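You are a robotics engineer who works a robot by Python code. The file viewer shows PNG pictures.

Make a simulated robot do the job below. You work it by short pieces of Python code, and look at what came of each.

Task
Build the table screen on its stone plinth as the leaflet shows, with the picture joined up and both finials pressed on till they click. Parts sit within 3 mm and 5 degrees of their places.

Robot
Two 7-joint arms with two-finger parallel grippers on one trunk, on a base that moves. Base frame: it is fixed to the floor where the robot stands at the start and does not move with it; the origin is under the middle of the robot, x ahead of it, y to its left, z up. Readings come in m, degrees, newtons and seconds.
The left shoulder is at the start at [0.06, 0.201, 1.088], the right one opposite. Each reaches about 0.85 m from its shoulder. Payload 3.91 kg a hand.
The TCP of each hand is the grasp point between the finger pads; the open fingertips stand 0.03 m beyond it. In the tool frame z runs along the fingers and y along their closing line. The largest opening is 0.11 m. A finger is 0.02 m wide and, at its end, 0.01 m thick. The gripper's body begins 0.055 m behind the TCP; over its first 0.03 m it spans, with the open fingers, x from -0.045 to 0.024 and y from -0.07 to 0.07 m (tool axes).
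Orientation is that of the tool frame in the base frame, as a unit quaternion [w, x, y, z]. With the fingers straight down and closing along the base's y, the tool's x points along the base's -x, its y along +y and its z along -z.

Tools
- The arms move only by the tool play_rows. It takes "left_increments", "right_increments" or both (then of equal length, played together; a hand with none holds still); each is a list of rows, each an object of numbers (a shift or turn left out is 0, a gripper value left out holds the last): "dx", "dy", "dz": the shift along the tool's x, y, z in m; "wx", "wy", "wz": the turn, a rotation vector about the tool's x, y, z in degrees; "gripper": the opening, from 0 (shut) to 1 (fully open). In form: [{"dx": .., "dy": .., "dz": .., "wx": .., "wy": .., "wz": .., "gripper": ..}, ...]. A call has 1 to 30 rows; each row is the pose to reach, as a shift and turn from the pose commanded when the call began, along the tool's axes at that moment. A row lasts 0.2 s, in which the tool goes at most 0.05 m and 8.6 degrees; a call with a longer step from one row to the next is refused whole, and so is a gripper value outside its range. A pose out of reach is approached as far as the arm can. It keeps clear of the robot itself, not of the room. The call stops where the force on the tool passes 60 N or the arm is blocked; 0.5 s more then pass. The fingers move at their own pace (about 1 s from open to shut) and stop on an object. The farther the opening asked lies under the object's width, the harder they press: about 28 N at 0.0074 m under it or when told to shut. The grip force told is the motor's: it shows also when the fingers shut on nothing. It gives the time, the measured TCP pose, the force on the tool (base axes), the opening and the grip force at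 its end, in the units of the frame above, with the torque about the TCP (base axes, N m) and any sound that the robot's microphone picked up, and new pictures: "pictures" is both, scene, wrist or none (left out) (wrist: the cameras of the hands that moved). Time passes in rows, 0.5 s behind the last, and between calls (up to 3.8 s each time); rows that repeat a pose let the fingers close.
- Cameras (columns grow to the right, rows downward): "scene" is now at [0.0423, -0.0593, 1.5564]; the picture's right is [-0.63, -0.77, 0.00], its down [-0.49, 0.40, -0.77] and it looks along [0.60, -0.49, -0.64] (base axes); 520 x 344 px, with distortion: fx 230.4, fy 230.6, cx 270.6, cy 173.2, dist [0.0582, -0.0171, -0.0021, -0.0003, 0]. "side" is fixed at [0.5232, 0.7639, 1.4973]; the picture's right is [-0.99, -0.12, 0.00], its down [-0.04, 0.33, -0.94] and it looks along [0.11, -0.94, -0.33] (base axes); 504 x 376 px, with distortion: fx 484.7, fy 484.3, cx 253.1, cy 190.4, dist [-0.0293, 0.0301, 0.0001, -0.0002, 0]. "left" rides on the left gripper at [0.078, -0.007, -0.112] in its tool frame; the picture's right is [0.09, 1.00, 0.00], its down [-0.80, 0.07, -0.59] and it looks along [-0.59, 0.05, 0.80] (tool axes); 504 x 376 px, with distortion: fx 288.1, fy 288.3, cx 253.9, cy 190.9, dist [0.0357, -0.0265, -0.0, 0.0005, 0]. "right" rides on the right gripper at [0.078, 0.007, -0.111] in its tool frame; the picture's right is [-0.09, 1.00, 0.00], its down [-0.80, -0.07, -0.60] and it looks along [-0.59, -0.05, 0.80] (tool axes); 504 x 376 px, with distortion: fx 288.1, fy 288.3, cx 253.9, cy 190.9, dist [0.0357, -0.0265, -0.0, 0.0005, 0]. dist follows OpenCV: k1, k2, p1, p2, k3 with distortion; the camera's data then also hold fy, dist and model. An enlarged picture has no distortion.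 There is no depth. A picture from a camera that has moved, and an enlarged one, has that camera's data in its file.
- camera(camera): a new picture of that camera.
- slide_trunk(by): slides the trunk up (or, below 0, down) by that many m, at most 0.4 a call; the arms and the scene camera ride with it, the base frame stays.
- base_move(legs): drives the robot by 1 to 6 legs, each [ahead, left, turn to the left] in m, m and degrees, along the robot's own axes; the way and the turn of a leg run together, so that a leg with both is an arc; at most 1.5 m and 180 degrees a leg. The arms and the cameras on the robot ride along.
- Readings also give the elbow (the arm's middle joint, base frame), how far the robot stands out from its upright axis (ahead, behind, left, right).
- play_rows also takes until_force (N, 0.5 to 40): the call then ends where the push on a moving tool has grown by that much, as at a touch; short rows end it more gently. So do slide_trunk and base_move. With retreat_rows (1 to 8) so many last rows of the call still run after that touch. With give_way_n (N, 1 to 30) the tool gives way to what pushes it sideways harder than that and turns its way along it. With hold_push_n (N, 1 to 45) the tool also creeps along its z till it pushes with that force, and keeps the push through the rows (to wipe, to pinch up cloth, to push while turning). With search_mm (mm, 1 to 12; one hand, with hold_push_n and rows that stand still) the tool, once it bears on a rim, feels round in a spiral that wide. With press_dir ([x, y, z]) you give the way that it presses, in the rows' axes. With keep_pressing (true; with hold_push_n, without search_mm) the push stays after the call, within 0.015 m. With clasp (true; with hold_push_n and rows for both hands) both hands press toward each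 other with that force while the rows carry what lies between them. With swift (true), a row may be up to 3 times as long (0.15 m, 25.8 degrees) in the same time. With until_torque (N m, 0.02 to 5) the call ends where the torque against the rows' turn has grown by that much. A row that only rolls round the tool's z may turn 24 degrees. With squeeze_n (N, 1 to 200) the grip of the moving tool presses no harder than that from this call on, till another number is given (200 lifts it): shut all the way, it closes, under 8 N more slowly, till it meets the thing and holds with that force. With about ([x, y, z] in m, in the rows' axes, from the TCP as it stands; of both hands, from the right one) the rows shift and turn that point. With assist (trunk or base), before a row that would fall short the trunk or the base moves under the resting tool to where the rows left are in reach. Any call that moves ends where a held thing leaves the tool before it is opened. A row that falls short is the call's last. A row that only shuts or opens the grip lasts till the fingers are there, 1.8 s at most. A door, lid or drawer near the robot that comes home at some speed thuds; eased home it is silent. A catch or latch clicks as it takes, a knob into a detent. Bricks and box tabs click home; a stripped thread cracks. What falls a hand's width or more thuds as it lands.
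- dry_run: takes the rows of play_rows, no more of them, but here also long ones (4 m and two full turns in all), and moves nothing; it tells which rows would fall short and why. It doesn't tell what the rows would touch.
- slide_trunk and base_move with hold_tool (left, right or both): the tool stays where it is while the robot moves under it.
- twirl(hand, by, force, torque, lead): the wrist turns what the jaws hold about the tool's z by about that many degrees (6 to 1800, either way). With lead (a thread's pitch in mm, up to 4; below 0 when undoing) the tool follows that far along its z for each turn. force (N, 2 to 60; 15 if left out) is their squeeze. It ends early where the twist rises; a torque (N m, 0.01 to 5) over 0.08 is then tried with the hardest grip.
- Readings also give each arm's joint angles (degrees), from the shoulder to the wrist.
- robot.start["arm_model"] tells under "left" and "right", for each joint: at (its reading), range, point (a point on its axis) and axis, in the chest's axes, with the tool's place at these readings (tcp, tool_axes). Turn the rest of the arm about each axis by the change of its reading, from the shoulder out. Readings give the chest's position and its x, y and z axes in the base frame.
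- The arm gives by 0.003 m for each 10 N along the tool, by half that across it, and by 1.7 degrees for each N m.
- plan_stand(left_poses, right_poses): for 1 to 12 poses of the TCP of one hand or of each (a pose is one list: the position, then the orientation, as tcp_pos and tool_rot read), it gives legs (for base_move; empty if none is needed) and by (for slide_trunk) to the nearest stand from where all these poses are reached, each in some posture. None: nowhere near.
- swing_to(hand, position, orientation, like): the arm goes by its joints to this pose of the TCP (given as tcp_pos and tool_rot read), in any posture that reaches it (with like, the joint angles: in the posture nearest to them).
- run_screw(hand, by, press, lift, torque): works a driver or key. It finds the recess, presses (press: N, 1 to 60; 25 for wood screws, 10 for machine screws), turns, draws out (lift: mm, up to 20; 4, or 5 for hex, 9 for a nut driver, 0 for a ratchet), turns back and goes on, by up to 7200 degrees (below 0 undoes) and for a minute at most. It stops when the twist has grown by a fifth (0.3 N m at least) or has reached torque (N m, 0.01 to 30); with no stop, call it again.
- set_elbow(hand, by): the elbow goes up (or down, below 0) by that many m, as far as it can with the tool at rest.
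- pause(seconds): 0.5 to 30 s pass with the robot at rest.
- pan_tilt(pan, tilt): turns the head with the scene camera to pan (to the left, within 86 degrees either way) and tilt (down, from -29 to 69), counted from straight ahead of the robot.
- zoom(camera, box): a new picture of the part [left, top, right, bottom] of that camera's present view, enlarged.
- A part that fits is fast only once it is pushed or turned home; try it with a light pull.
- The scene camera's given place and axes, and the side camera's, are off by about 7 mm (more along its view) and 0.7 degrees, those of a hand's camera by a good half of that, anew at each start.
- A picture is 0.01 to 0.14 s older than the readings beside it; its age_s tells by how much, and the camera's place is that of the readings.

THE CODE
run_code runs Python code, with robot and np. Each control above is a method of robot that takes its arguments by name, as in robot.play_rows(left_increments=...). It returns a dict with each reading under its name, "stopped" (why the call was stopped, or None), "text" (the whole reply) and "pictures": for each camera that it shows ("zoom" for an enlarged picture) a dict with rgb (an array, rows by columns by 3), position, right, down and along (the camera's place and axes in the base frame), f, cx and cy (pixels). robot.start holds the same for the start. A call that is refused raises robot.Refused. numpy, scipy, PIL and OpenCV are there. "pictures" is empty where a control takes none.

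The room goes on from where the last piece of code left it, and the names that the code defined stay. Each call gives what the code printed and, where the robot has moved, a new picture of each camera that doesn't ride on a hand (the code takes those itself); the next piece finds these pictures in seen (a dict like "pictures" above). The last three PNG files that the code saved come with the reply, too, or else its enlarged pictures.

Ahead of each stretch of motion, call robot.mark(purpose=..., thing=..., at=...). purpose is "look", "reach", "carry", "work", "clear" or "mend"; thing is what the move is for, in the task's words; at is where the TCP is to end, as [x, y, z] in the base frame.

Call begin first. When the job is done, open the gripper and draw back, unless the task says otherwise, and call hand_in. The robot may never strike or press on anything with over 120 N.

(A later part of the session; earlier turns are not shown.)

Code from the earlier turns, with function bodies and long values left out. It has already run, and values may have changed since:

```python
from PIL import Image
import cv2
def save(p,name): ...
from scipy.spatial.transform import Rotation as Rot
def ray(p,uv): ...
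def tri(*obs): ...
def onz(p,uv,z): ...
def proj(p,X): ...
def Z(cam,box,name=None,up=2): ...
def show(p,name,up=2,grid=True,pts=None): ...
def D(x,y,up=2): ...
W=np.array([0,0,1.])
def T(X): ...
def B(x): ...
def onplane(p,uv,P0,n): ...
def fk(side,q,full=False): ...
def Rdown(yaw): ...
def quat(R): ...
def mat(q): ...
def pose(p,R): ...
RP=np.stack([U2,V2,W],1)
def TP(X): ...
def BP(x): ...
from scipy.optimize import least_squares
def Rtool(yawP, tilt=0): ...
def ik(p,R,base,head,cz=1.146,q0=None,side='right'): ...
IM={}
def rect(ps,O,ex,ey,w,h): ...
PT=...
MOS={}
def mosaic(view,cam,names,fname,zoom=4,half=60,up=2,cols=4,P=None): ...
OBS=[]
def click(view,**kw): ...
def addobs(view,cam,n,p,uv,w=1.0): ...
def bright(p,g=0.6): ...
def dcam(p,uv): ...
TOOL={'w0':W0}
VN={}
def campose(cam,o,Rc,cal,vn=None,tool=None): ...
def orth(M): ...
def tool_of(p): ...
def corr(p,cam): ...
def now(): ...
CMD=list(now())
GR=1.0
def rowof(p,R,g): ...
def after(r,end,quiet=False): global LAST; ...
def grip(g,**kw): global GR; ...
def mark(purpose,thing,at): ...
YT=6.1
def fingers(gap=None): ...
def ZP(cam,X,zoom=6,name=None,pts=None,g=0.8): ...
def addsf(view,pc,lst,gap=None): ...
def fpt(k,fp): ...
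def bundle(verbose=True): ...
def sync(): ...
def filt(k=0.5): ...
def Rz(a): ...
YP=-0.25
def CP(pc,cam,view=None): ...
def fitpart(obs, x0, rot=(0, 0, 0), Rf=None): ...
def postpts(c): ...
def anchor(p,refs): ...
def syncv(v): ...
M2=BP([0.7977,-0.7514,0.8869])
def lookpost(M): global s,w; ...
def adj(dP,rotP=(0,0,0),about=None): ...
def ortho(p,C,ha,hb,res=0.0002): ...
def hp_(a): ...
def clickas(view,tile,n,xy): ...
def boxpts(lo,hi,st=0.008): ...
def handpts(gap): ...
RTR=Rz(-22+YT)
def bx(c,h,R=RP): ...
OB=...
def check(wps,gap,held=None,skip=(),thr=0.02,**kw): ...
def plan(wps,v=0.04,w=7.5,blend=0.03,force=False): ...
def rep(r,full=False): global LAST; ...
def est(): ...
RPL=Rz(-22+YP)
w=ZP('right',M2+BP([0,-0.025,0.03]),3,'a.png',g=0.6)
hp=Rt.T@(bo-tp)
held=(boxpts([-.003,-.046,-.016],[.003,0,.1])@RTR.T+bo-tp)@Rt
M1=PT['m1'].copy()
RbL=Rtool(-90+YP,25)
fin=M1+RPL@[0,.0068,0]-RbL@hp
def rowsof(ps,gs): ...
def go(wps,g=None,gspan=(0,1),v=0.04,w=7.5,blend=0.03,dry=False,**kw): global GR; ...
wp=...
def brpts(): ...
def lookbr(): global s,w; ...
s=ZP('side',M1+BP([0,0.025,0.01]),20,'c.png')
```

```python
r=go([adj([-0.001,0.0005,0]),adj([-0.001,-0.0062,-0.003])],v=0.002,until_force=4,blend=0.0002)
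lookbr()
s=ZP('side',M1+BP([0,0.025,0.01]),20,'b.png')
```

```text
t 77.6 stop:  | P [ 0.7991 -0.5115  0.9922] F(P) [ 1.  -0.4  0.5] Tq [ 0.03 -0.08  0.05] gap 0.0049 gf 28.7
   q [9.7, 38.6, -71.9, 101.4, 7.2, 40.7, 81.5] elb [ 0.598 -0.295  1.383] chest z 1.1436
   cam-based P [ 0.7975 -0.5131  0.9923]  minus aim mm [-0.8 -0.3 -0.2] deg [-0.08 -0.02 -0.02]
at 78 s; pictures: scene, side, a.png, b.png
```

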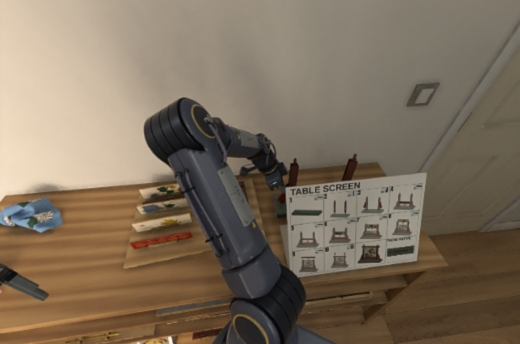

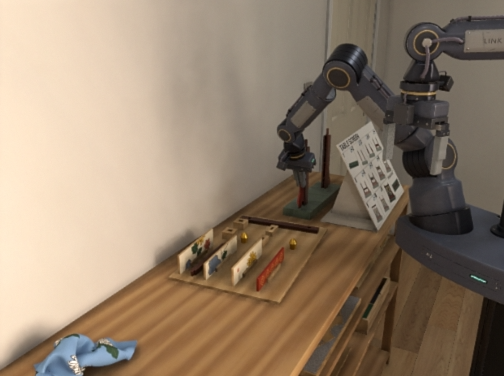

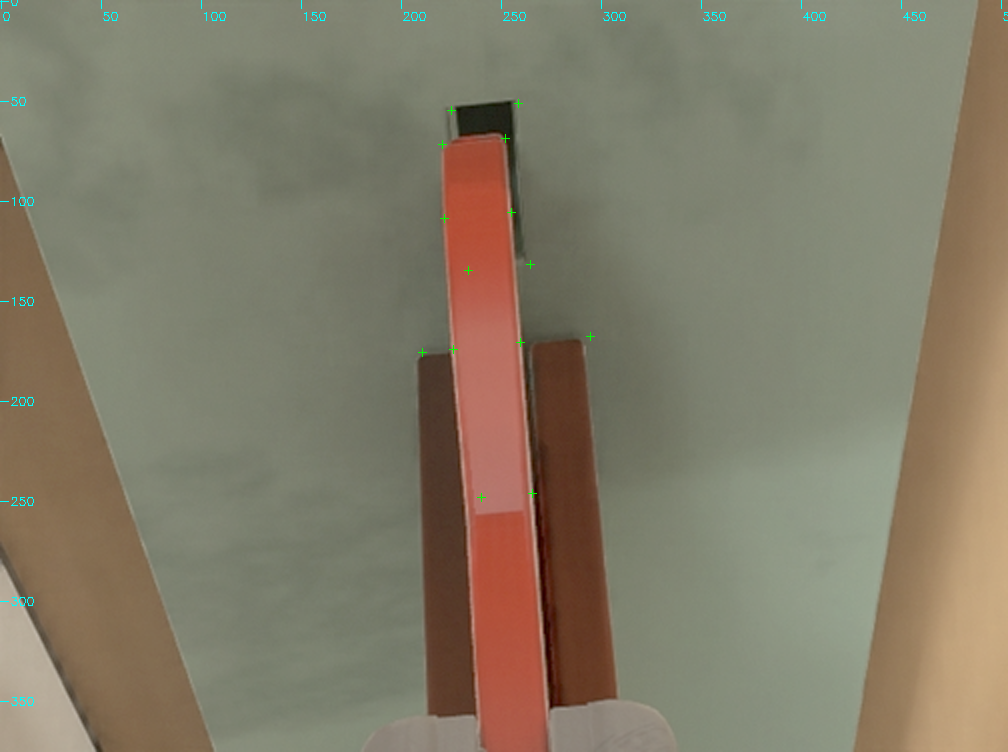

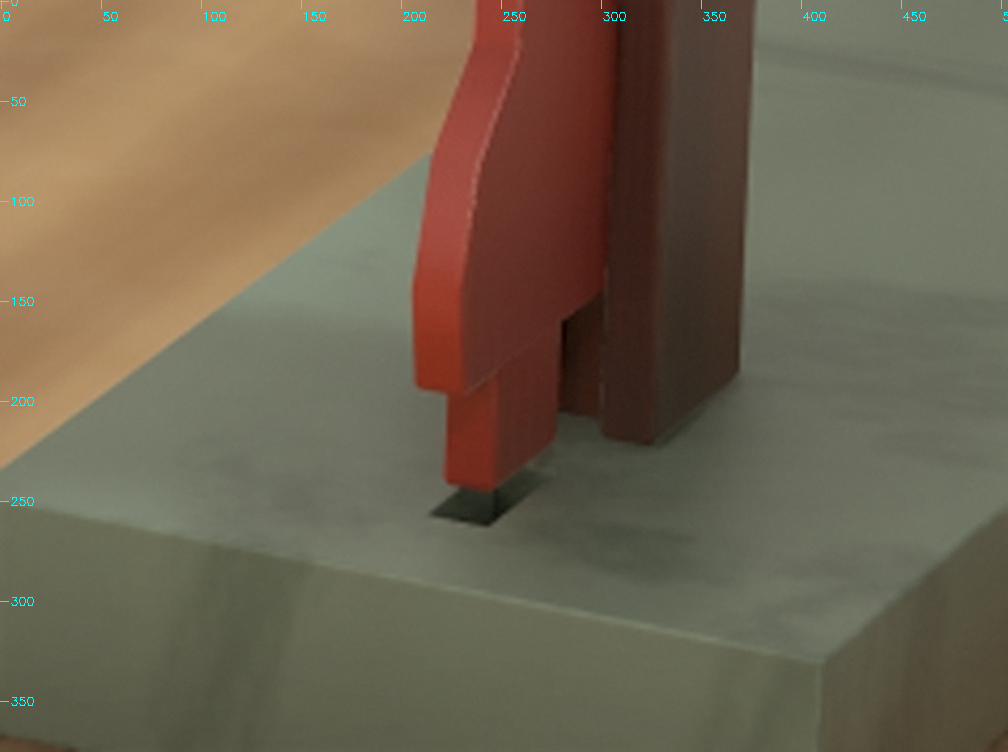

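```python
r=go([adj([0.0004,0.0003,-0.0015]),adj([0.0004,0.0003,-0.021])],v=0.003,until_force=6,blend=0.0005)
lookbr()
s=ZP('side',M1+BP([0,0.025,0.01]),20,'b.png')
```

```text
t 80.0 stop: stopped in row 9 (right hand): the force on the tool changed by as muc | P [ 0.8007 -0.5128  0.9759] F(P) [-1.   1.9 -0.1] Tq [0.09 0.   0.03] gap 0.0049 gf 28.2
   q [12.4, 40.3, -69.3, 101.2, 8.7, 38.8, 81.2] elb [ 0.608 -0.296  1.371] chest z 1.1435
   cam-based P [ 0.7988 -0.5135  0.9755]  minus aim mm [ 0.1 -1.   4.1] deg [ 0.14  0.08 -0.05]
at 80 s; pictures: scene, side, a.png, b.png
```

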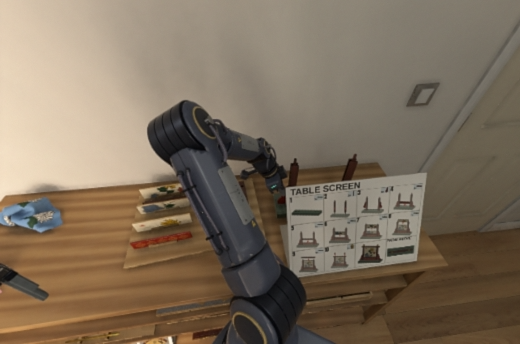

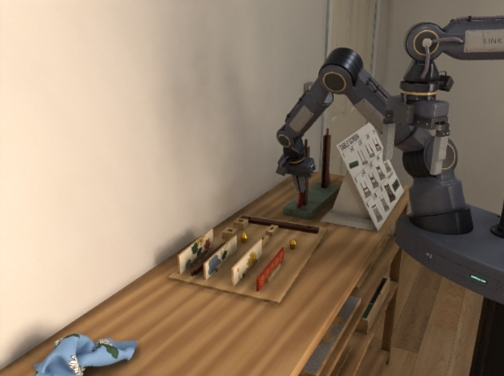

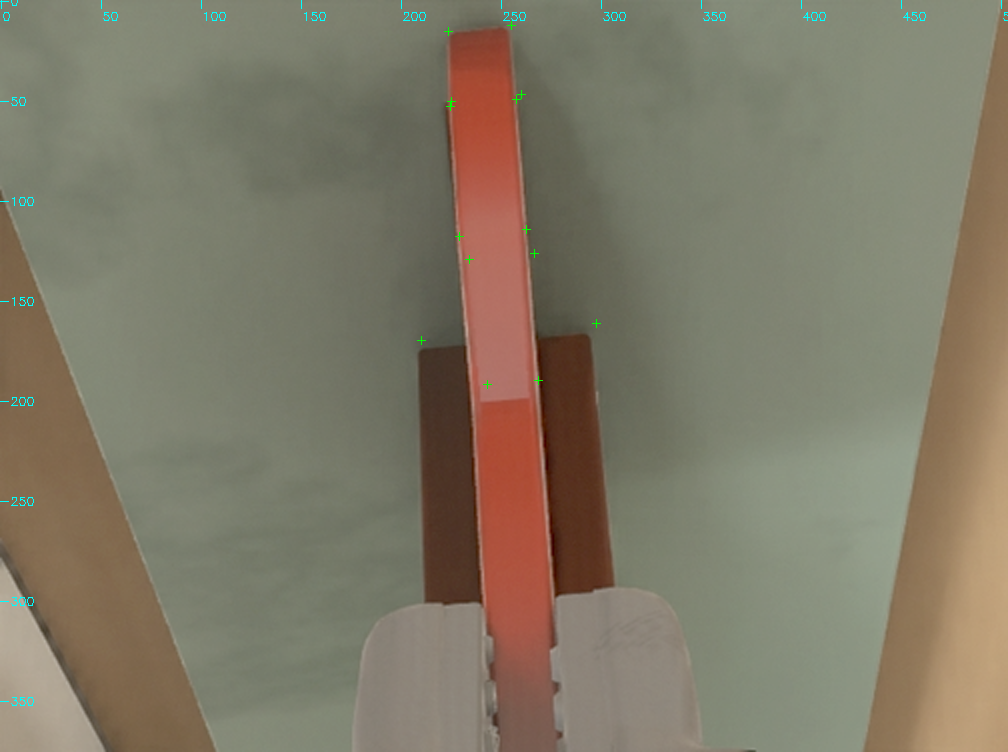

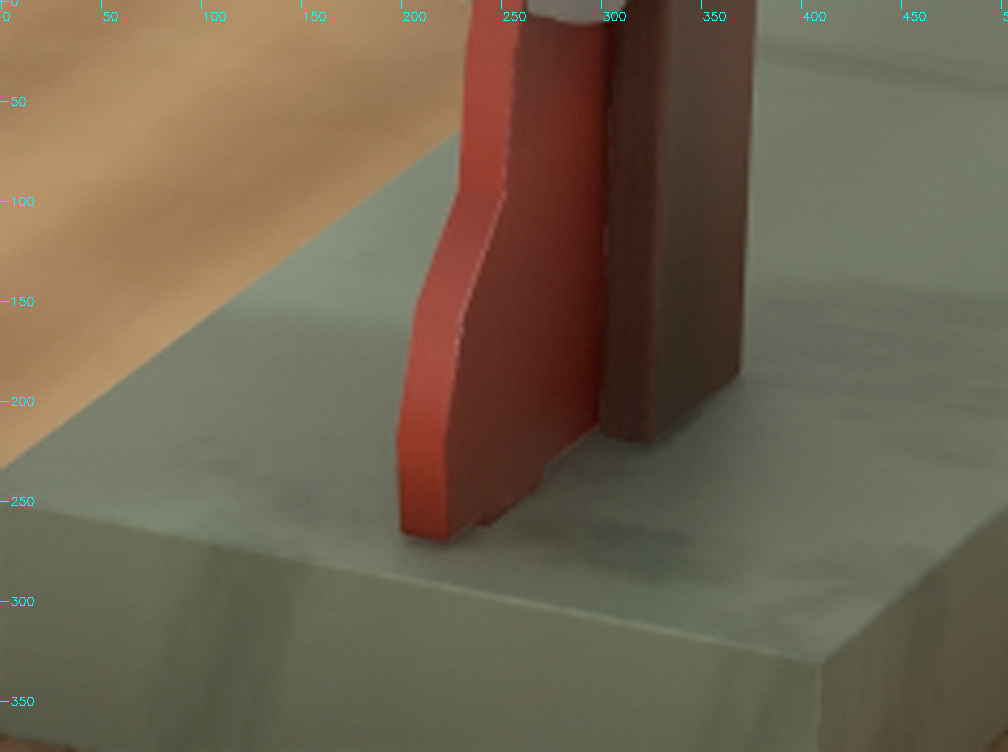

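```python
w9=CP(IM['w9'],'right','w9');b_=onz(w9,D(430,462),0.8667);print('ridge top',onplane(w9,D(425,509),b_,RTR[:,1])[2])
OB['brL']=bx(M1+BP([0,.03,.05]),[.003,.023,.05])
Rs=Rtool(-90+YT);Ri=Rtool(-90+YP)
def slat(n):
    L,R_=PT[n+'TL'],PT[n+'TR'];c=(L+R_)/2;d=TP(L-R_);yaw=np.degrees(np.arctan2(-d[0],d[1]));return c,yaw,np.linalg.norm(d)
for n in('apron','rail','bot','mid','top'): c,y,l=slat(n);print(n,TP(c),round(y,2),round(l,4))
c,y,l=slat('apron');ga=c+RTR@[0,-.0275,0.0105]
wpa=[(CMD[0]+BP([0,0.024,0.055]),CMD[1],0.025)]
wpb=[(ga+BP([0.01,-0.04,0.075]),Rtool(-90+YT,4)),(ga+[0,0,0.03],Rs,0.02)]
check(wpa+wpb,0.024);go(wpa+wpb,dry=True)
mark('clear','bracket',wpa[0][0])
r=grip(0.22)
r=go(wpa)
mark('reach','apron',ga)
r=go(wpb)
mosaic('w10','right',['apronTR','fin1','fin2','topTR','botTR','midTR','holeF','holeB'],'a.png');TOOL['w10']=now()
show(bright(corr(MOS['w10']['full'],'right'),0.7),'b.png',pts=[c+RTR@[x,y,0] for x in(-.003,.003) for y in(-.09,-.06,-.03,0,.03)])
```

```text
ridge top 0.8780060388858532
apron [ 0.6922 -0.0931  0.9044] 6.09 0.1856
rail [ 0.8714 -0.0756  0.8825] 4.04 0.1835
bot [ 0.8346 -0.0781  0.9145] 5.97 0.1858
mid [ 0.909  -0.0701  0.9225] 6.05 0.186
top [ 0.7579 -0.0861  0.9185] 6.01 0.1858
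clearances {('finger', 'postL'): (np.float64(5.0), 0.02), ('finger', 'brL'): (np.float64(8.7), 0.11), ('body', 'postL'): (np.float64(10.0), 0.02), ('finger', 'apron'): (np.float64(14.0), 1.0)}
17 rows every row is in reach
t 80.7 stop:  | P [ 0.8016 -0.5131  0.9747] F(P) [-0.   0.9 -0.1] Tq [ 0.04  0.05 -0.03] gap 0.0239 gf 0.0
   q [12.5, 40.3, -69.3, 101.1, 8.6, 38.9, 81.1] elb [ 0.608 -0.296  1.371] chest z 1.1436
   cam-based P [ 0.7999 -0.514   0.9751]  minus aim mm [ 1.  -0.5 -0.4] deg [ 0.16  0.11 -0.11]
t 82.1 stop:  | P [ 0.7991 -0.4884  1.0309] F(P) [ 0.9  0.  -0.2] Tq [ 0.01 -0.01 -0.03] gap 0.0239 gf 0.0
   q [1.3, 36.2, -77.5, 100.0, 4.7, 47.7, 84.1] elb [ 0.568 -0.294  1.4  ] chest z 1.1436
   cam-based P [ 0.7974 -0.4889  1.0311]  minus aim mm [-1.5  0.6  0.5] deg [ 0.13  0.11 -0.02]
t 85.4 stop:  | P [ 0.6954 -0.1204  0.946 ] F(P) [-0.6 -0.8 -0.3] Tq [-0.04  0.02  0.  ] gap 0.0239 gf 0.0
   q [-20.8, 50.4, -54.3, 97.8, 29.4, 43.2, 105.5] elb [ 0.492 -0.201  1.377] chest z 1.1442
   cam-based P [ 0.6943 -0.122   0.9458]  minus aim mm [-0.9 -1.6  0.9] deg [ 0.   -0.16 -0.25]
at 85 s; pictures: scene, side, a.png, b.png
```

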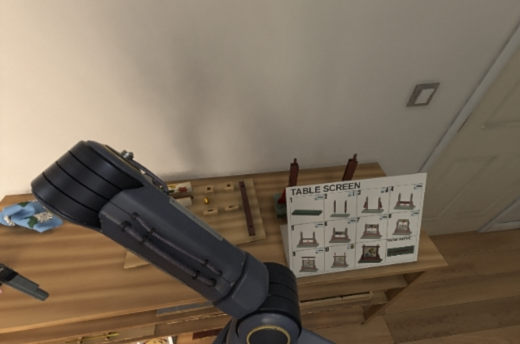

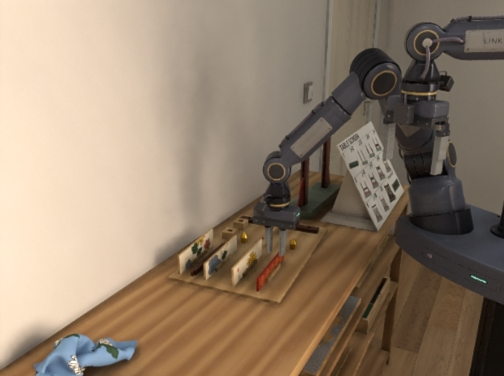

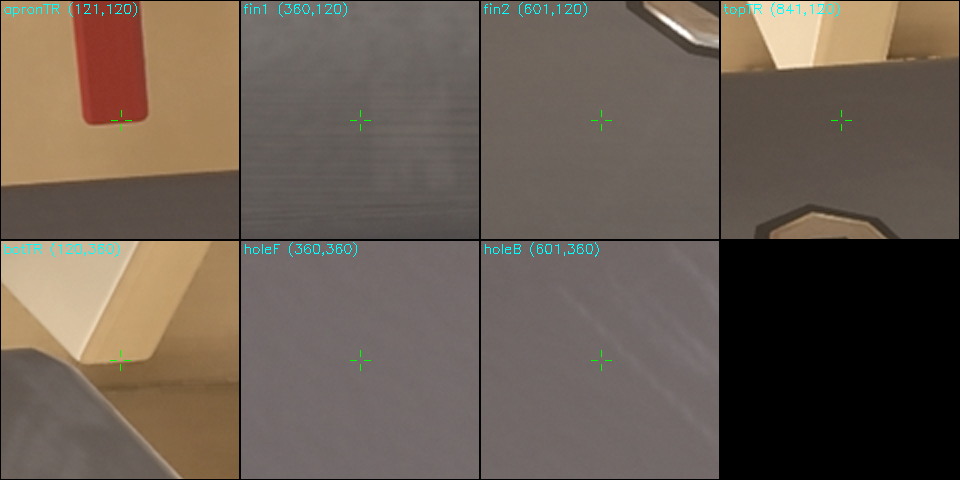

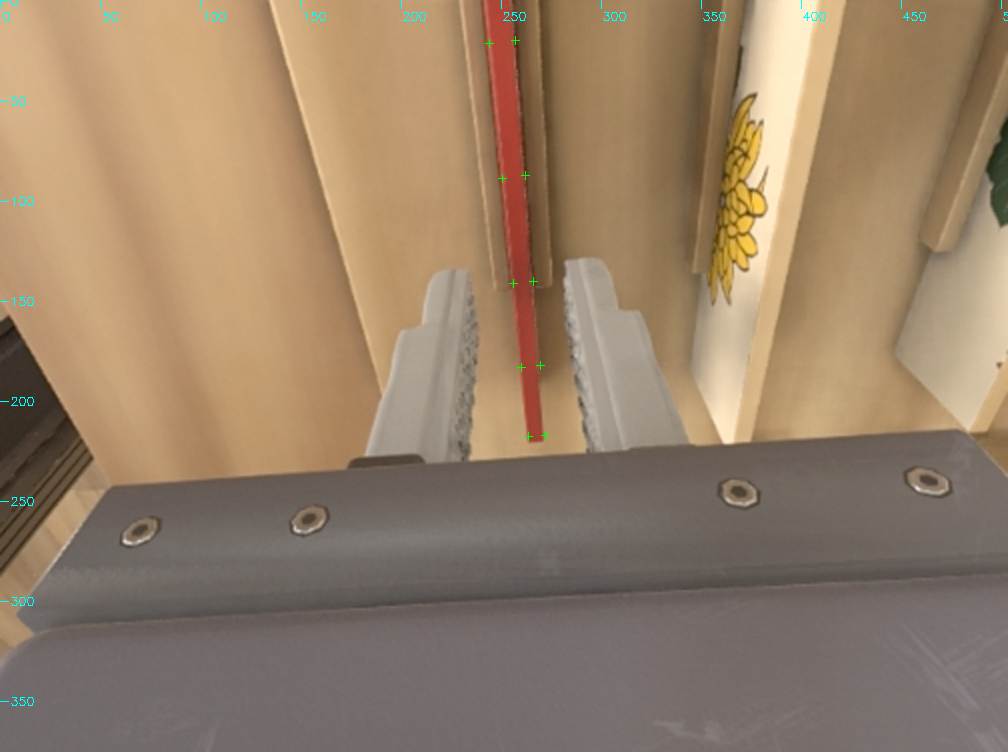

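```python
click('w10',apronTR=(116,124),botTR=(114,362));bundle(False);syncv('w10');print(VN['w10']*1000)
c,y,l=slat('apron');ga=c+RTR@[0,-.0275,0.0095]
r=go([(ga,Rs)],g=0.16,v=0.015)
r=grip(0.0)
ZT=PT['tray_fl'][2];print(ZT)
def takeslat(n,th=0.003):
    global hp,held,HH,MID,M1,M2,ZP0
    tp,Rt=est();c,y,l=slat(n);HH=c[2]-ZT;o=c-[0,0,HH]
    hp=Rt.T@(o-tp);print('in hand',hp,'height',HH);hp[1]=0
    held=(boxpts([-th,-.093,0],[th,.093,HH])@RTR.T+o-tp)@Rt;OB.pop(n,None)
takeslat('apron')
ZP0=PT['m1'][2];MID=(PT['pegL']+PT['pegR'])/2;MID[2]=ZP0;print(TP(MID),TP(PT['pegL']),TP(PT['pegR']))
def carrywp(zb=1.124):
    e=MID-Ri@hp;e[2]=zb+hp[2]
    s0=TP(CMD[0]);e0=TP(e)
    return [(CMD[0]+[0,0,0.02],CMD[1],0.008,0.004),(BP([s0[0]+0.25*(e0[0]-s0[0]),s0[1]-0.05,s0[2]+0.13]),CMD[1],0.035,0.05),(BP([e0[0],-0.42,e0[2]+0.022]),Ri,0.04,0.05),(e+[0,0,0.022],Ri,0.04,0.015),(e,Ri,0.01)],MID-Ri@hp
wp,fin=carrywp();check(wp,0.006,held);go(wp+[(fin,Ri)],dry=True)
```

```text
[ 0.2187  0.0439 -0.0829  0.0412 -0.1883  0.0229]
t 86.7 stop:  | P [ 0.6957 -0.1185  0.9131] F(P) [ 0.3 -0.4  0.3] Tq [0.   0.02 0.01] gap 0.018 gf 0.1
   q [-17.4, 53.9, -51.0, 97.2, 31.7, 39.7, 104.1] elb [ 0.506 -0.19   1.358] chest z 1.1442
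   cam-based P [ 0.6947 -0.1186  0.9134]  minus aim mm [-0.2  1.9 -0.6] deg [-0.12 -0.16 -0.24]
t 87.7 stop:  | P [ 0.6957 -0.1197  0.9122] F(P) [ 0.2 -0.1  0. ] Tq [ 0.01  0.   -0.01] gap 0.0047 gf 28.2
   q [-17.1, 53.8, -50.8, 97.4, 31.8, 39.3, 103.8] elb [ 0.51  -0.19   1.361] chest z 1.1442
   cam-based P [ 0.695 -0.119  0.913]  minus aim mm [ 0.1  1.5 -0.9] deg [ 0.14 -0.16 -0.14]
0.8678679803018724
in hand [ 0.0262 -0.0007  0.0449] height 0.03655209206842813
[ 0.7985 -0.6511  0.8873] [ 0.7988 -0.5516  1.1173] [ 0.7981 -0.7506  1.1173]
clearances {('finger', 'tray'): (np.float64(19.2), 0.01), ('finger', 'apronh'): (np.float64(4.7), 0.01), ('held', 'tray'): (np.float64(4.2), 0.01), ('held', 'apronh'): (np.float64(-5.9), 0.01), ('held', 'pegL'): (np.float64(6.3), 1.0), ('held', 'pegR'): (np.float64(7.1), 1.0)}
31 rows every row is in reach
at 88 s; pictures: scene, side
```

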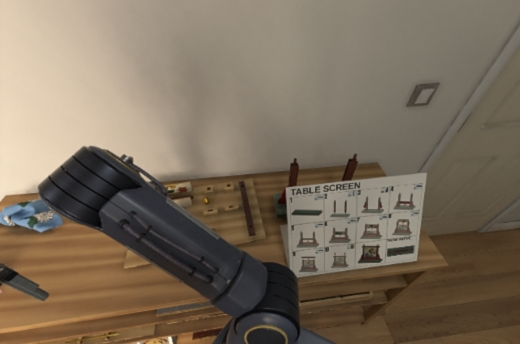

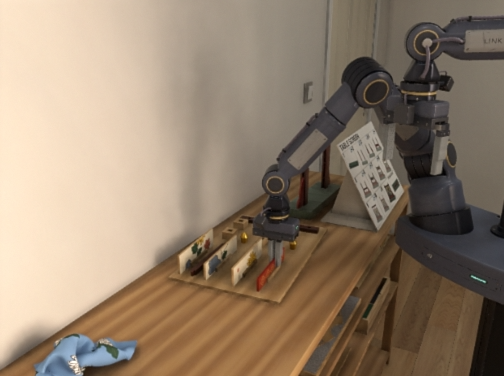

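```python
mosaic('c1#2','scene',['pegL','pegR','pl_bl','pl_fl'],'c.png',zoom=6,half=40,up=3)
filt(0.5)
mark('carry','apron',fin)
wp,fin=carrywp()
r=go(wp)
def slatpts(th=0.003,ln=0.093):
    tp,Rt=now();Rl=Rt@Ri.T@RPL;o=tp+Rt@hp
    return [o+Rl@[x,y,z] for x in(-th,th) for y in(-ln,ln) for z in(0,HH)]
def two(ps,name):
    Image.fromarray(np.concatenate([np.array(Image.open(p)) for p in ps],1)).save(name)
def lookslat(pts=True):
    global sL,sR,cL,cR
    P_=slatpts() if pts else None
    sL=ZP('side',(PT['pegL']+PT['pegR'])/2+[0,0,-0.005],12,'a.png',pts=P_)
lookslat()
p=robot.camera(camera='right')['pictures']['right'];show(bright(corr(p,'right'),0.7),'b.png',pts=slatpts()+[M2+BP([x,.013,0]) for x in(-.01,.01)])
```

```text
t 93.0 stop:  | P [ 0.8002 -0.6766  1.1678] F(P) [-0.  -0.4 -0.7] Tq [-0.06 -0.01 -0.01] gap 0.0047 gf 27.9
   q [48.1, 21.4, -68.3, 68.4, 27.2, 83.6, 41.1] elb [ 0.594 -0.443  1.41 ] chest z 1.1437
   cam-based P [ 0.8005 -0.6777  1.1683]  minus aim mm [ 2.1 -0.4 -0.6] deg [-0.05  0.08 -0.02]
at 93 s; pictures: scene, side, c.png, a.png, b.png
```

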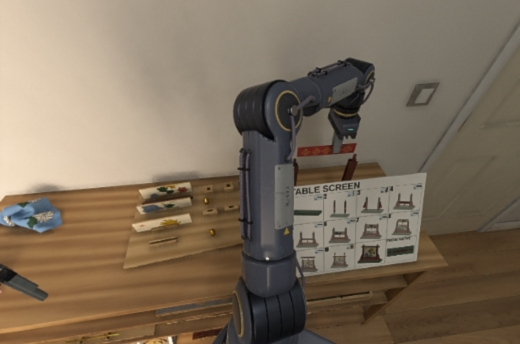

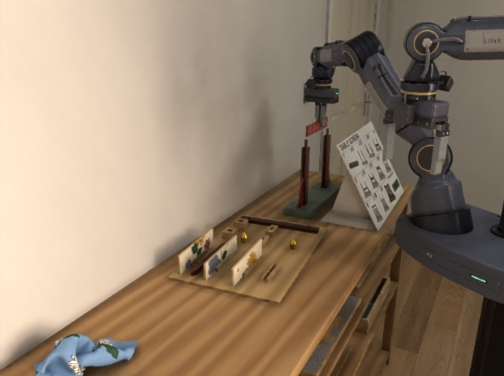

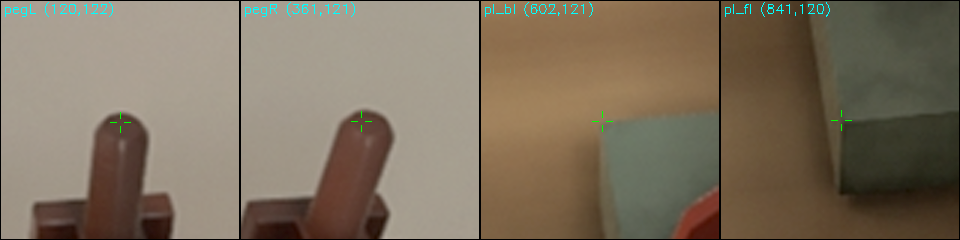

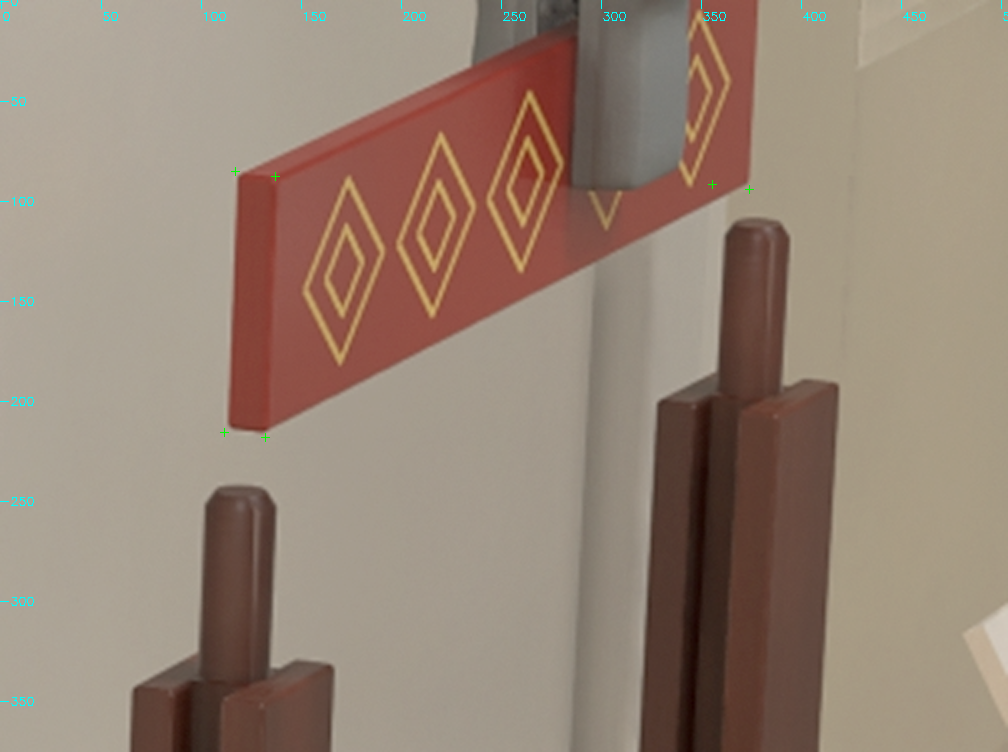

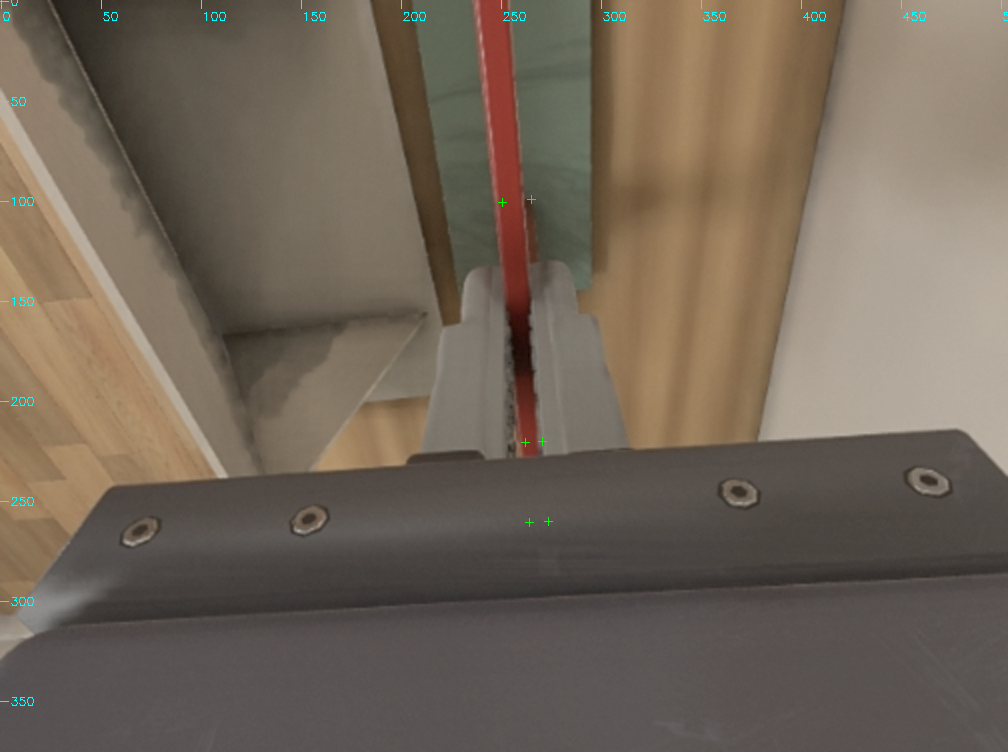

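```python
from scipy.ndimage import map_coordinates,gaussian_filter
def findedges(p,A,Bp,k,n=14):
    if 'sm' not in p: p['sm']=gaussian_filter(np.asarray(p['rgb']).astype(float),(0.8,0.8,0))
    im=p['sm'];H,Wd=im.shape[:2];ts=np.linspace(0.08,0.92,n);X=A+ts[:,None]*(Bp-A);uv=proj(p,X);e=uv[-1]-uv[0];e/=np.linalg.norm(e);nn=np.array([-e[1],e[0]])
    ss=np.arange(-k,k+.01,0.25);out=[]
    for t,c in zip(ts,uv):
        q=c+ss[:,None]*nn
        if q[:,0].min()<3 or q[:,0].max()>Wd-4 or q[:,1].min()<3 or q[:,1].max()>H-4: continue
        pr=np.mean([np.stack([map_coordinates(im[...,ch],[q[:,1]+d*e[1],q[:,0]+d*e[0]],order=1) for ch in range(3)],1) for d in(-2,-1,0,1,2)],0)
        g=np.linalg.norm(gaussian_filter(pr,(2,0),order=(1,0),mode='nearest'),axis=1)*4;i=g.argmax()
        if g[i]>3 and 1<i<len(ss)-2: out.append((t,q[i],nn))
    return out
def edgefit(items,x0,free,ks=(10,5,3),Rf=None,prior=None):
    Rf=RPL if Rf is None else Rf;x=np.array(x0,float);free=np.array(free,bool)
    def world(x,X): return BP(x[:3])+(RP@Rot.from_rotvec(x[3:]).as_matrix()@RP.T@Rf@np.array(X).T).T
    for k in ks:
        E=[]
        for p,A,Bp in items:
            A=np.array(A);Bp=np.array(Bp);o=findedges(p,world(x,A),world(x,Bp),k)
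            if o:E.append((p,np.array([A+t*(Bp-A) for t,_,_ in o]),np.array([q for _,q,_ in o]),o[0][2]))
        def f(z):
            xx=x.copy();xx[free]=z
            return np.r_[np.concatenate([(proj(p,world(xx,X))-q)@nn for p,X,q,nn in E]),(z-np.array(x0)[free])/(np.array([.004]*3+[.02]*3)[free])]
        s_=least_squares(f,x[free],x_scale=0.001,loss='cauchy',f_scale=max(0.8,k/5));x[free]=s_.x
    return x,E,lambda X:world(x,X),float(np.median(np.abs(s_.fun)))
def pegitems(p,c,z0=-0.022,z1=-0.004):
    d=c-p['position'];d[2]=0;d/=np.linalg.norm(d);nrm=RPL.T@np.cross(d,W)
    return [(p,sg*.0045*nrm+[0,0,z0],sg*.0045*nrm+[0,0,z1]) for sg in(-1,1)]
def measure(th=0.003,ln=0.093,zc=None,body=None,pegz=(-0.02,-0.004),usepegs=(1,1)):
    global PG
    tp,Rt=est();o=tp+Rt@hp;rv=TP(Rot.from_matrix(Rt@Ri.T).as_rotvec())
    zc=zc or (o[2]+0.012+1.105)/2;pics={}
    for cam in('side','scene'):
        for k in'LR':
            c=PT['peg'+k].copy();c[2]=zc;pics[cam+k]=ZP(cam,c,6)
    allE=[];PG={}
    for k in'LR':
        c=PT['peg'+k];x,E,wf,md=edgefit(pegitems(pics['side'+k],c,*pegz)+pegitems(pics['scene'+k],c,*pegz),np.r_[TP(c),0,0,0],[1,1,0,0,0,0],ks=(5,3,2));PG[k]=x[:3];allE+=E
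        print('peg',k,x[:3],'d',((x[:3]-TP(c))*1000).round(1),'n',[len(e[1]) for e in E],round(md,2))
    bt,bl=body or (th,ln);it=[]
    for cam in('side','scene'):
        L,R_=pics[cam+'L'],pics[cam+'R']
        it+=[(L,[th,ln,0],[th,ln,HH]),(R_,[-th,-ln,0],[-th,-ln,HH]) if body is None else (R_,[-bt,-bl,0],[-bt,-bl,HH]),(L,[-bt,bl,0],[-bt,0.02,0]),(R_,[-bt,-bl,0],[-bt,-0.065,0]),(L,[bt,bl,HH],[bt,0.04,HH]),(L,[th,ln,0],[-th,ln,0])]
    x,E,wf,md=edgefit(it,np.r_[TP(o),rv],[1,1,1,1,0,1],ks=(6,4,2.5));allE+=E
    eL,eR=TP(wf([0,ln,0])),TP(wf([0,-ln,0]));mid=(PG['L']+PG['R'])/2
    print('part',x[:3],np.degrees(x[3:]).round(2),'vs hand',((x[:3]-TP(o))*1000).round(1),'n',[len(e[1]) for e in E],round(md,2))
    res=dict(aL=eL[0]-PG['L'][0],aR=eR[0]-PG['R'][0],b=x[1]-mid[1],zL=eL[2],zR=eR[2],span=PG['L'][1]-PG['R'][1]);print({k:round(float(v)*1000,2) for k,v in res.items()})
    tiles=[]
    for key,p in pics.items():
        c=PT['peg'+key[-1]].copy();c[2]=zc;u,v=proj(p,c)[0];x0,y0=int(u)-70,int(v)-70;up=3.5
        im=cv2.copyMakeBorder(np.asarray(p['rgb']).astype(np.uint8),99,99,99,99,0)[y0+99:y0+239,x0+99:x0+239];im=cv2.resize(im,(490,490),interpolation=cv2.INTER_CUBIC);im=(255*(im/255.)**0.8).astype(np.uint8)
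        for pp,X,q,nn in allE:
            if pp is p:
                for a_,b_ in q: cv2.circle(im,(int(round((a_-x0+.5)*up-.5)),int(round((b_-y0+.5)*up-.5))),0,(0,255,255),-1)
        for a_,b_ in proj(p,np.array([wf([xx,yy,zz]) for xx in(-th,th) for yy in(-ln,ln) for zz in(0,HH)])): cv2.drawMarker(im,(int(round((a_-x0+.5)*up-.5)),int(round((b_-y0+.5)*up-.5))),(0,255,0),cv2.MARKER_CROSS,5,1)
        tiles.append(im)
    Image.fromarray(np.concatenate([np.concatenate(tiles[:2],1),np.concatenate(tiles[2:],1)],0)).save('a.png')
    res['o']=BP(x[:3]);return res
m=measure()
```

```text
peg L [ 0.7987 -0.552   1.1173] d [-0.1 -0.4  0. ] n [14, 14, 14, 14] 0.52
peg R [ 0.7983 -0.7522  1.1173] d [ 0.2 -1.7  0. ] n [14, 14, 14, 14] 0.51
part [ 0.8004 -0.6513  1.1243] [-0.13  0.08  0.13] vs hand [-0.  -0.3  1.1] n [14, 14, 14, 14, 14, 14, 14, 14, 14, 14, 14, 14] 0.24
{'aL': 1.91, 'aR': 1.94, 'b': 0.79, 'zL': 1124.11, 'zR': 1124.54, 'span': 200.21}
at 93 s; pictures: a.png
```

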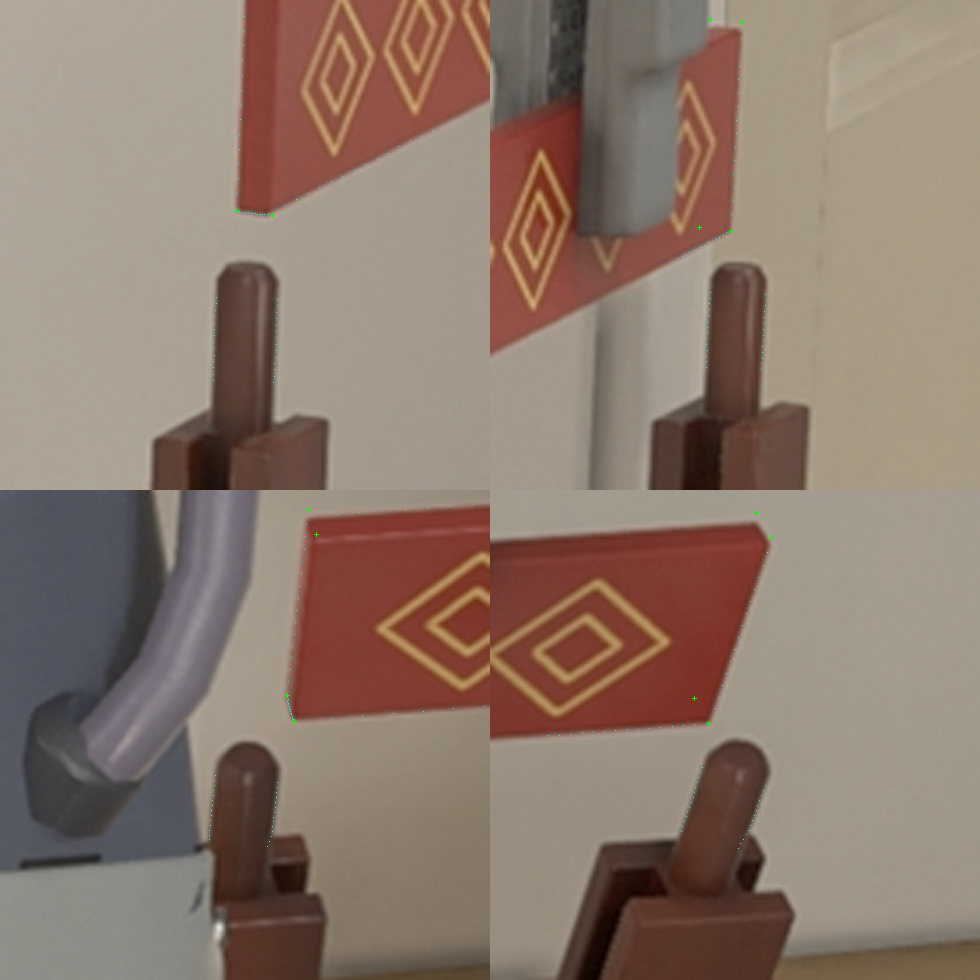

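```python
for k in 'LR': PT['peg'+k]=BP(PG[k])
OBS[:]=[o for o in OBS if o['n'] not in('pegL','pegR')]
HH=0.0352;hp[2]-=0.001
r=go([adj([-0.0017,-0.0007,-0.008]),adj([-0.0017,-0.0007,-0.0308])],v=0.01)
m=measure()
```

```text
t 94.5 stop:  | P [ 0.8007 -0.6769  1.1372] F(P) [-0.1  0.2 -0.7] Tq [ 0.   -0.01  0.  ] gap 0.0047 gf 28.4
   q [48.4, 22.8, -67.1, 72.5, 28.3, 78.8, 40.0] elb [ 0.604 -0.441  1.404] chest z 1.1437
   cam-based P [ 0.7994 -0.6773  1.139 ]  minus aim mm [2.8 0.7 0.9] deg [-0.02 -0.01 -0.15]
peg L [ 0.7989 -0.5522  1.1173] d [ 0.2 -0.2  0. ] n [14, 14, 14, 14] 0.57
peg R [ 0.7981 -0.7522  1.1173] d [-0.2  0.   0. ] n [9, 14, 14, 14] 0.36
part [ 0.7997 -0.651   1.0936] [-0.1  -0.01  0.16] vs hand [-0.4 -0.  -0.8] n [11, 14, 14, 14, 14, 14, 14, 14, 14, 14, 14] 0.22
{'aL': 0.95, 'aR': 1.45, 'b': 1.21, 'zL': 1093.41, 'zR': 1093.74, 'span': 199.99}
at 95 s; pictures: scene, side, a.png
```

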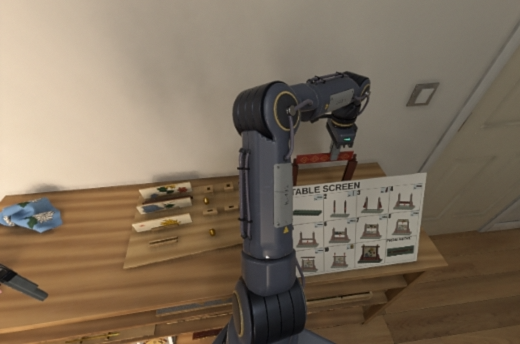

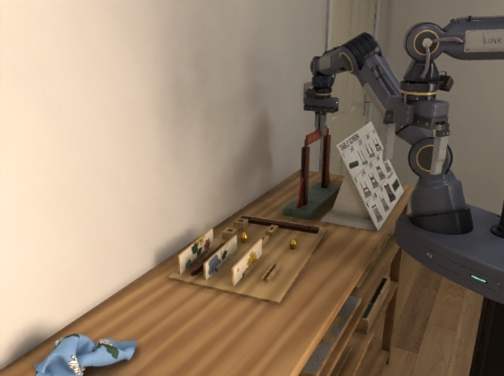

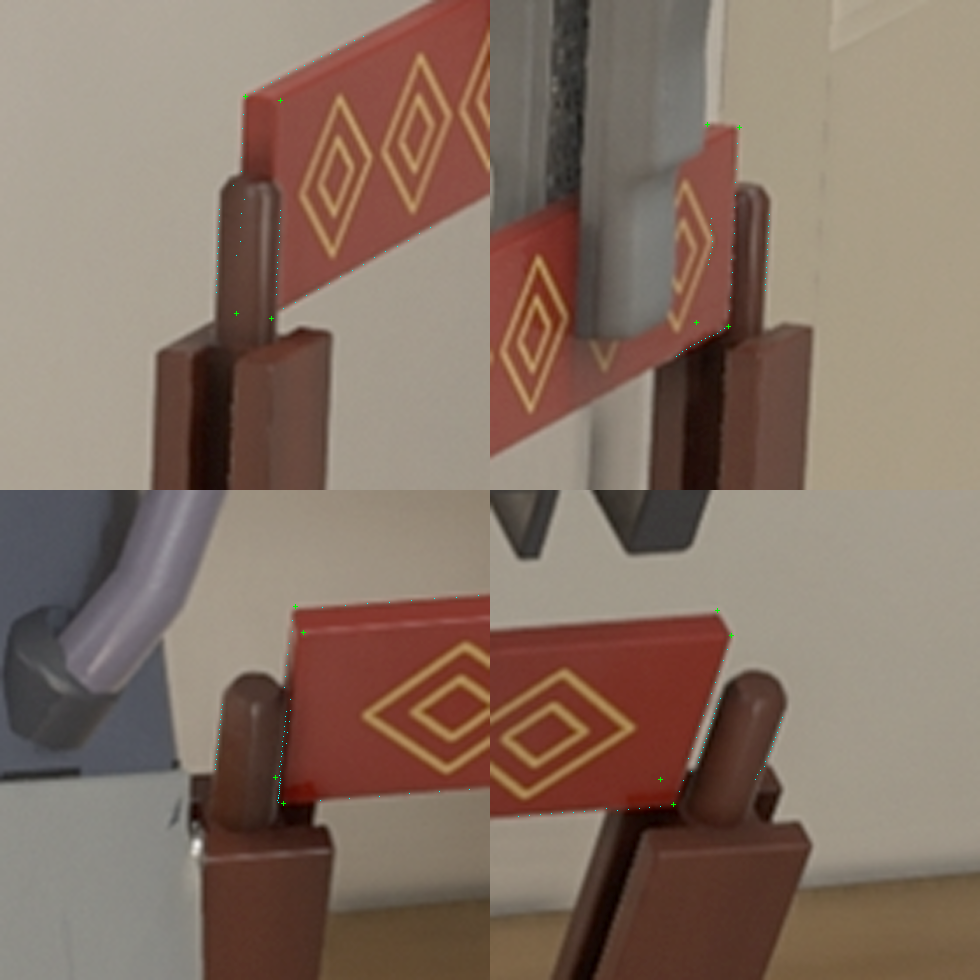

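```python
def fix(m,dz,k=0.9):
    return adj([-k*(m['aL']+m['aR'])/2,-k*m['b'],dz],(0,0,-k*np.degrees((m['aR']-m['aL'])/0.186)),m['o'])
r=go([fix(m,-0.001)+(0.0015,),fix(m,-0.012)],v=0.003,until_force=3.5,blend=0.0003)
m=measure()
```

```text
t 96.4 stop:  | P [ 0.7978 -0.676   1.1241] F(P) [-0.5  0.4 -0.7] Tq [-0.02 -0.04  0.02] gap 0.0047 gf 28.0
   q [48.8, 23.3, -66.6, 74.1, 28.8, 77.0, 39.3] elb [ 0.604 -0.438  1.404] chest z 1.1437
   cam-based P [ 0.7975 -0.6781  1.1255]  minus aim mm [ 2.   1.  -0.5] deg [-0.04 -0.15  0.07]
peg L [ 0.7993 -0.552   1.1173] d [ 0.6 -0.   0. ] n [14, 14, 14, 13] 0.32
peg R [ 0.7977 -0.7523  1.1173] d [-0.7 -0.1  0. ] n [7, 14, 14, 14] 0.4
part [ 0.797  -0.6522  1.0824] [ 0.64 -0.15  1.1 ] vs hand [-0.9 -1.2  1.3] n [13, 14, 13, 14, 14, 13, 13, 14, 14, 14, 8] 0.29
{'aL': -3.72, 'aR': 0.68, 'b': -0.06, 'zL': 1083.41, 'zR': 1081.32, 'span': 200.26}
at 96 s; pictures: scene, side, a.png
```

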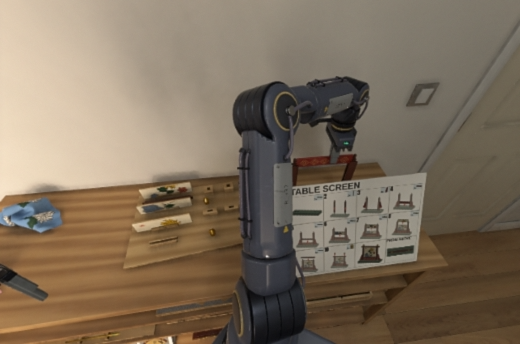

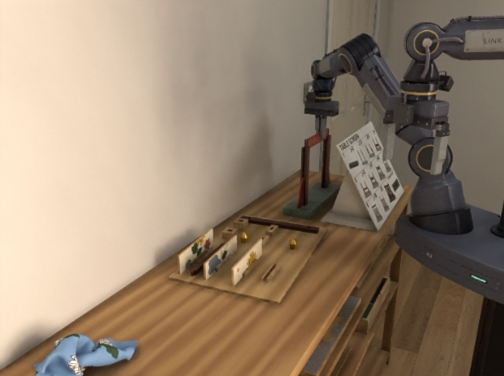

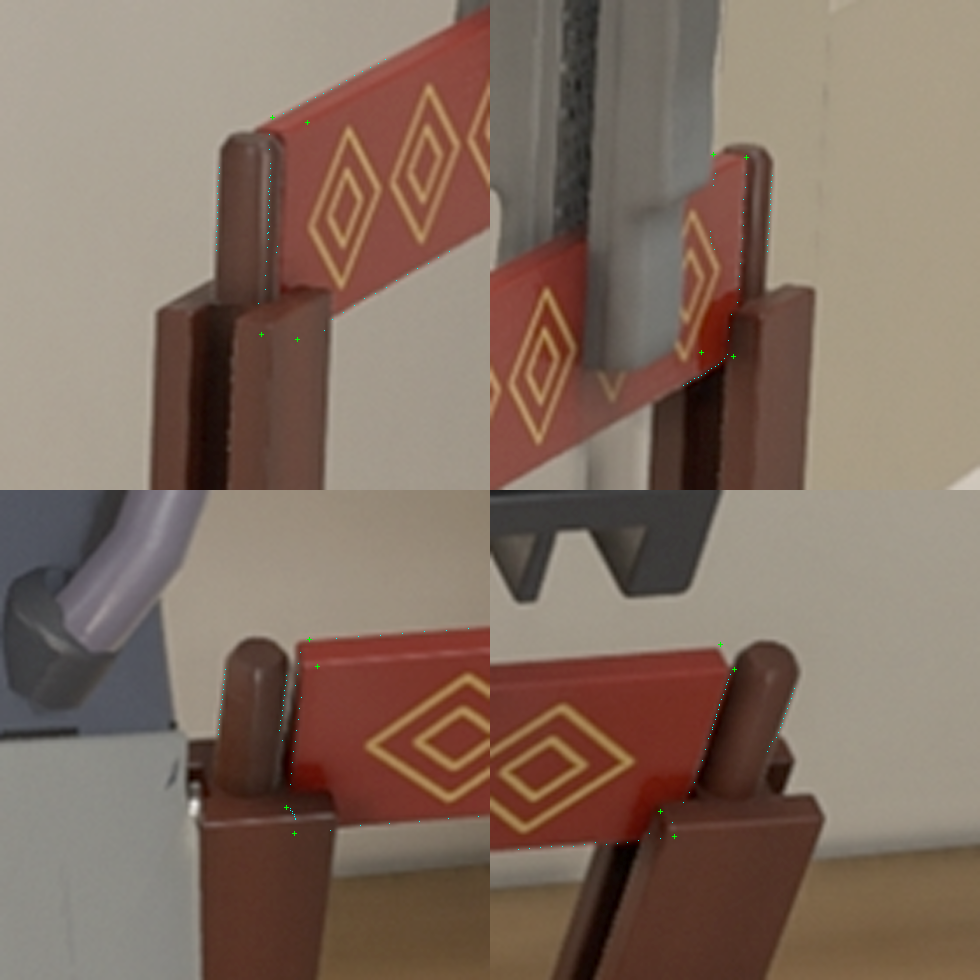

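```python
ref=est()[0]
r=go([adj([0.0003,0.0002,-0.105])],v=0.01,until_force=4)
print((TP(est()[0]-ref)*1000).round(1))
tp=CMD[0].copy();CMD[0]=est()[0];check([(np.r_[CMD[0][:2],ZP0+hp[2]],CMD[1])],0.006);CMD[0]=tp
Z('scene',[275,110,375,200],'a.png');ZP('side',MID+[0,0,0.2],4,'b.png');
```

```text
t 101.3 stop:  | P [ 0.7997 -0.6774  1.0206] F(P) [-0.2 -0.4 -1.2] Tq [-0.03  0.01  0.03] gap 0.0047 gf 28.1
   q [54.0, 32.4, -61.2, 81.6, 37.5, 64.3, 33.4] elb [ 0.645 -0.44   1.361] chest z 1.1434
   cam-based P [ 0.7978 -0.6775  1.0205]  minus aim mm [ 2.   1.3 -0.6] deg [-0.03  0.09 -0.03]
[   0.9   -0.2 -104.4]
clearances {('body', 'postR'): (np.float64(14.9), 0.07), ('cam', 'pegL'): (np.float64(18.7), 0.21), ('cam', 'postL'): (np.float64(9.7), 0.5), ('wrist', 'pegR'): (np.float64(14.7), 1.0), ('finger', 'plinth'): (np.float64(14.2), 1.0)}
at 101 s; pictures: scene, side, a.png, b.png
```

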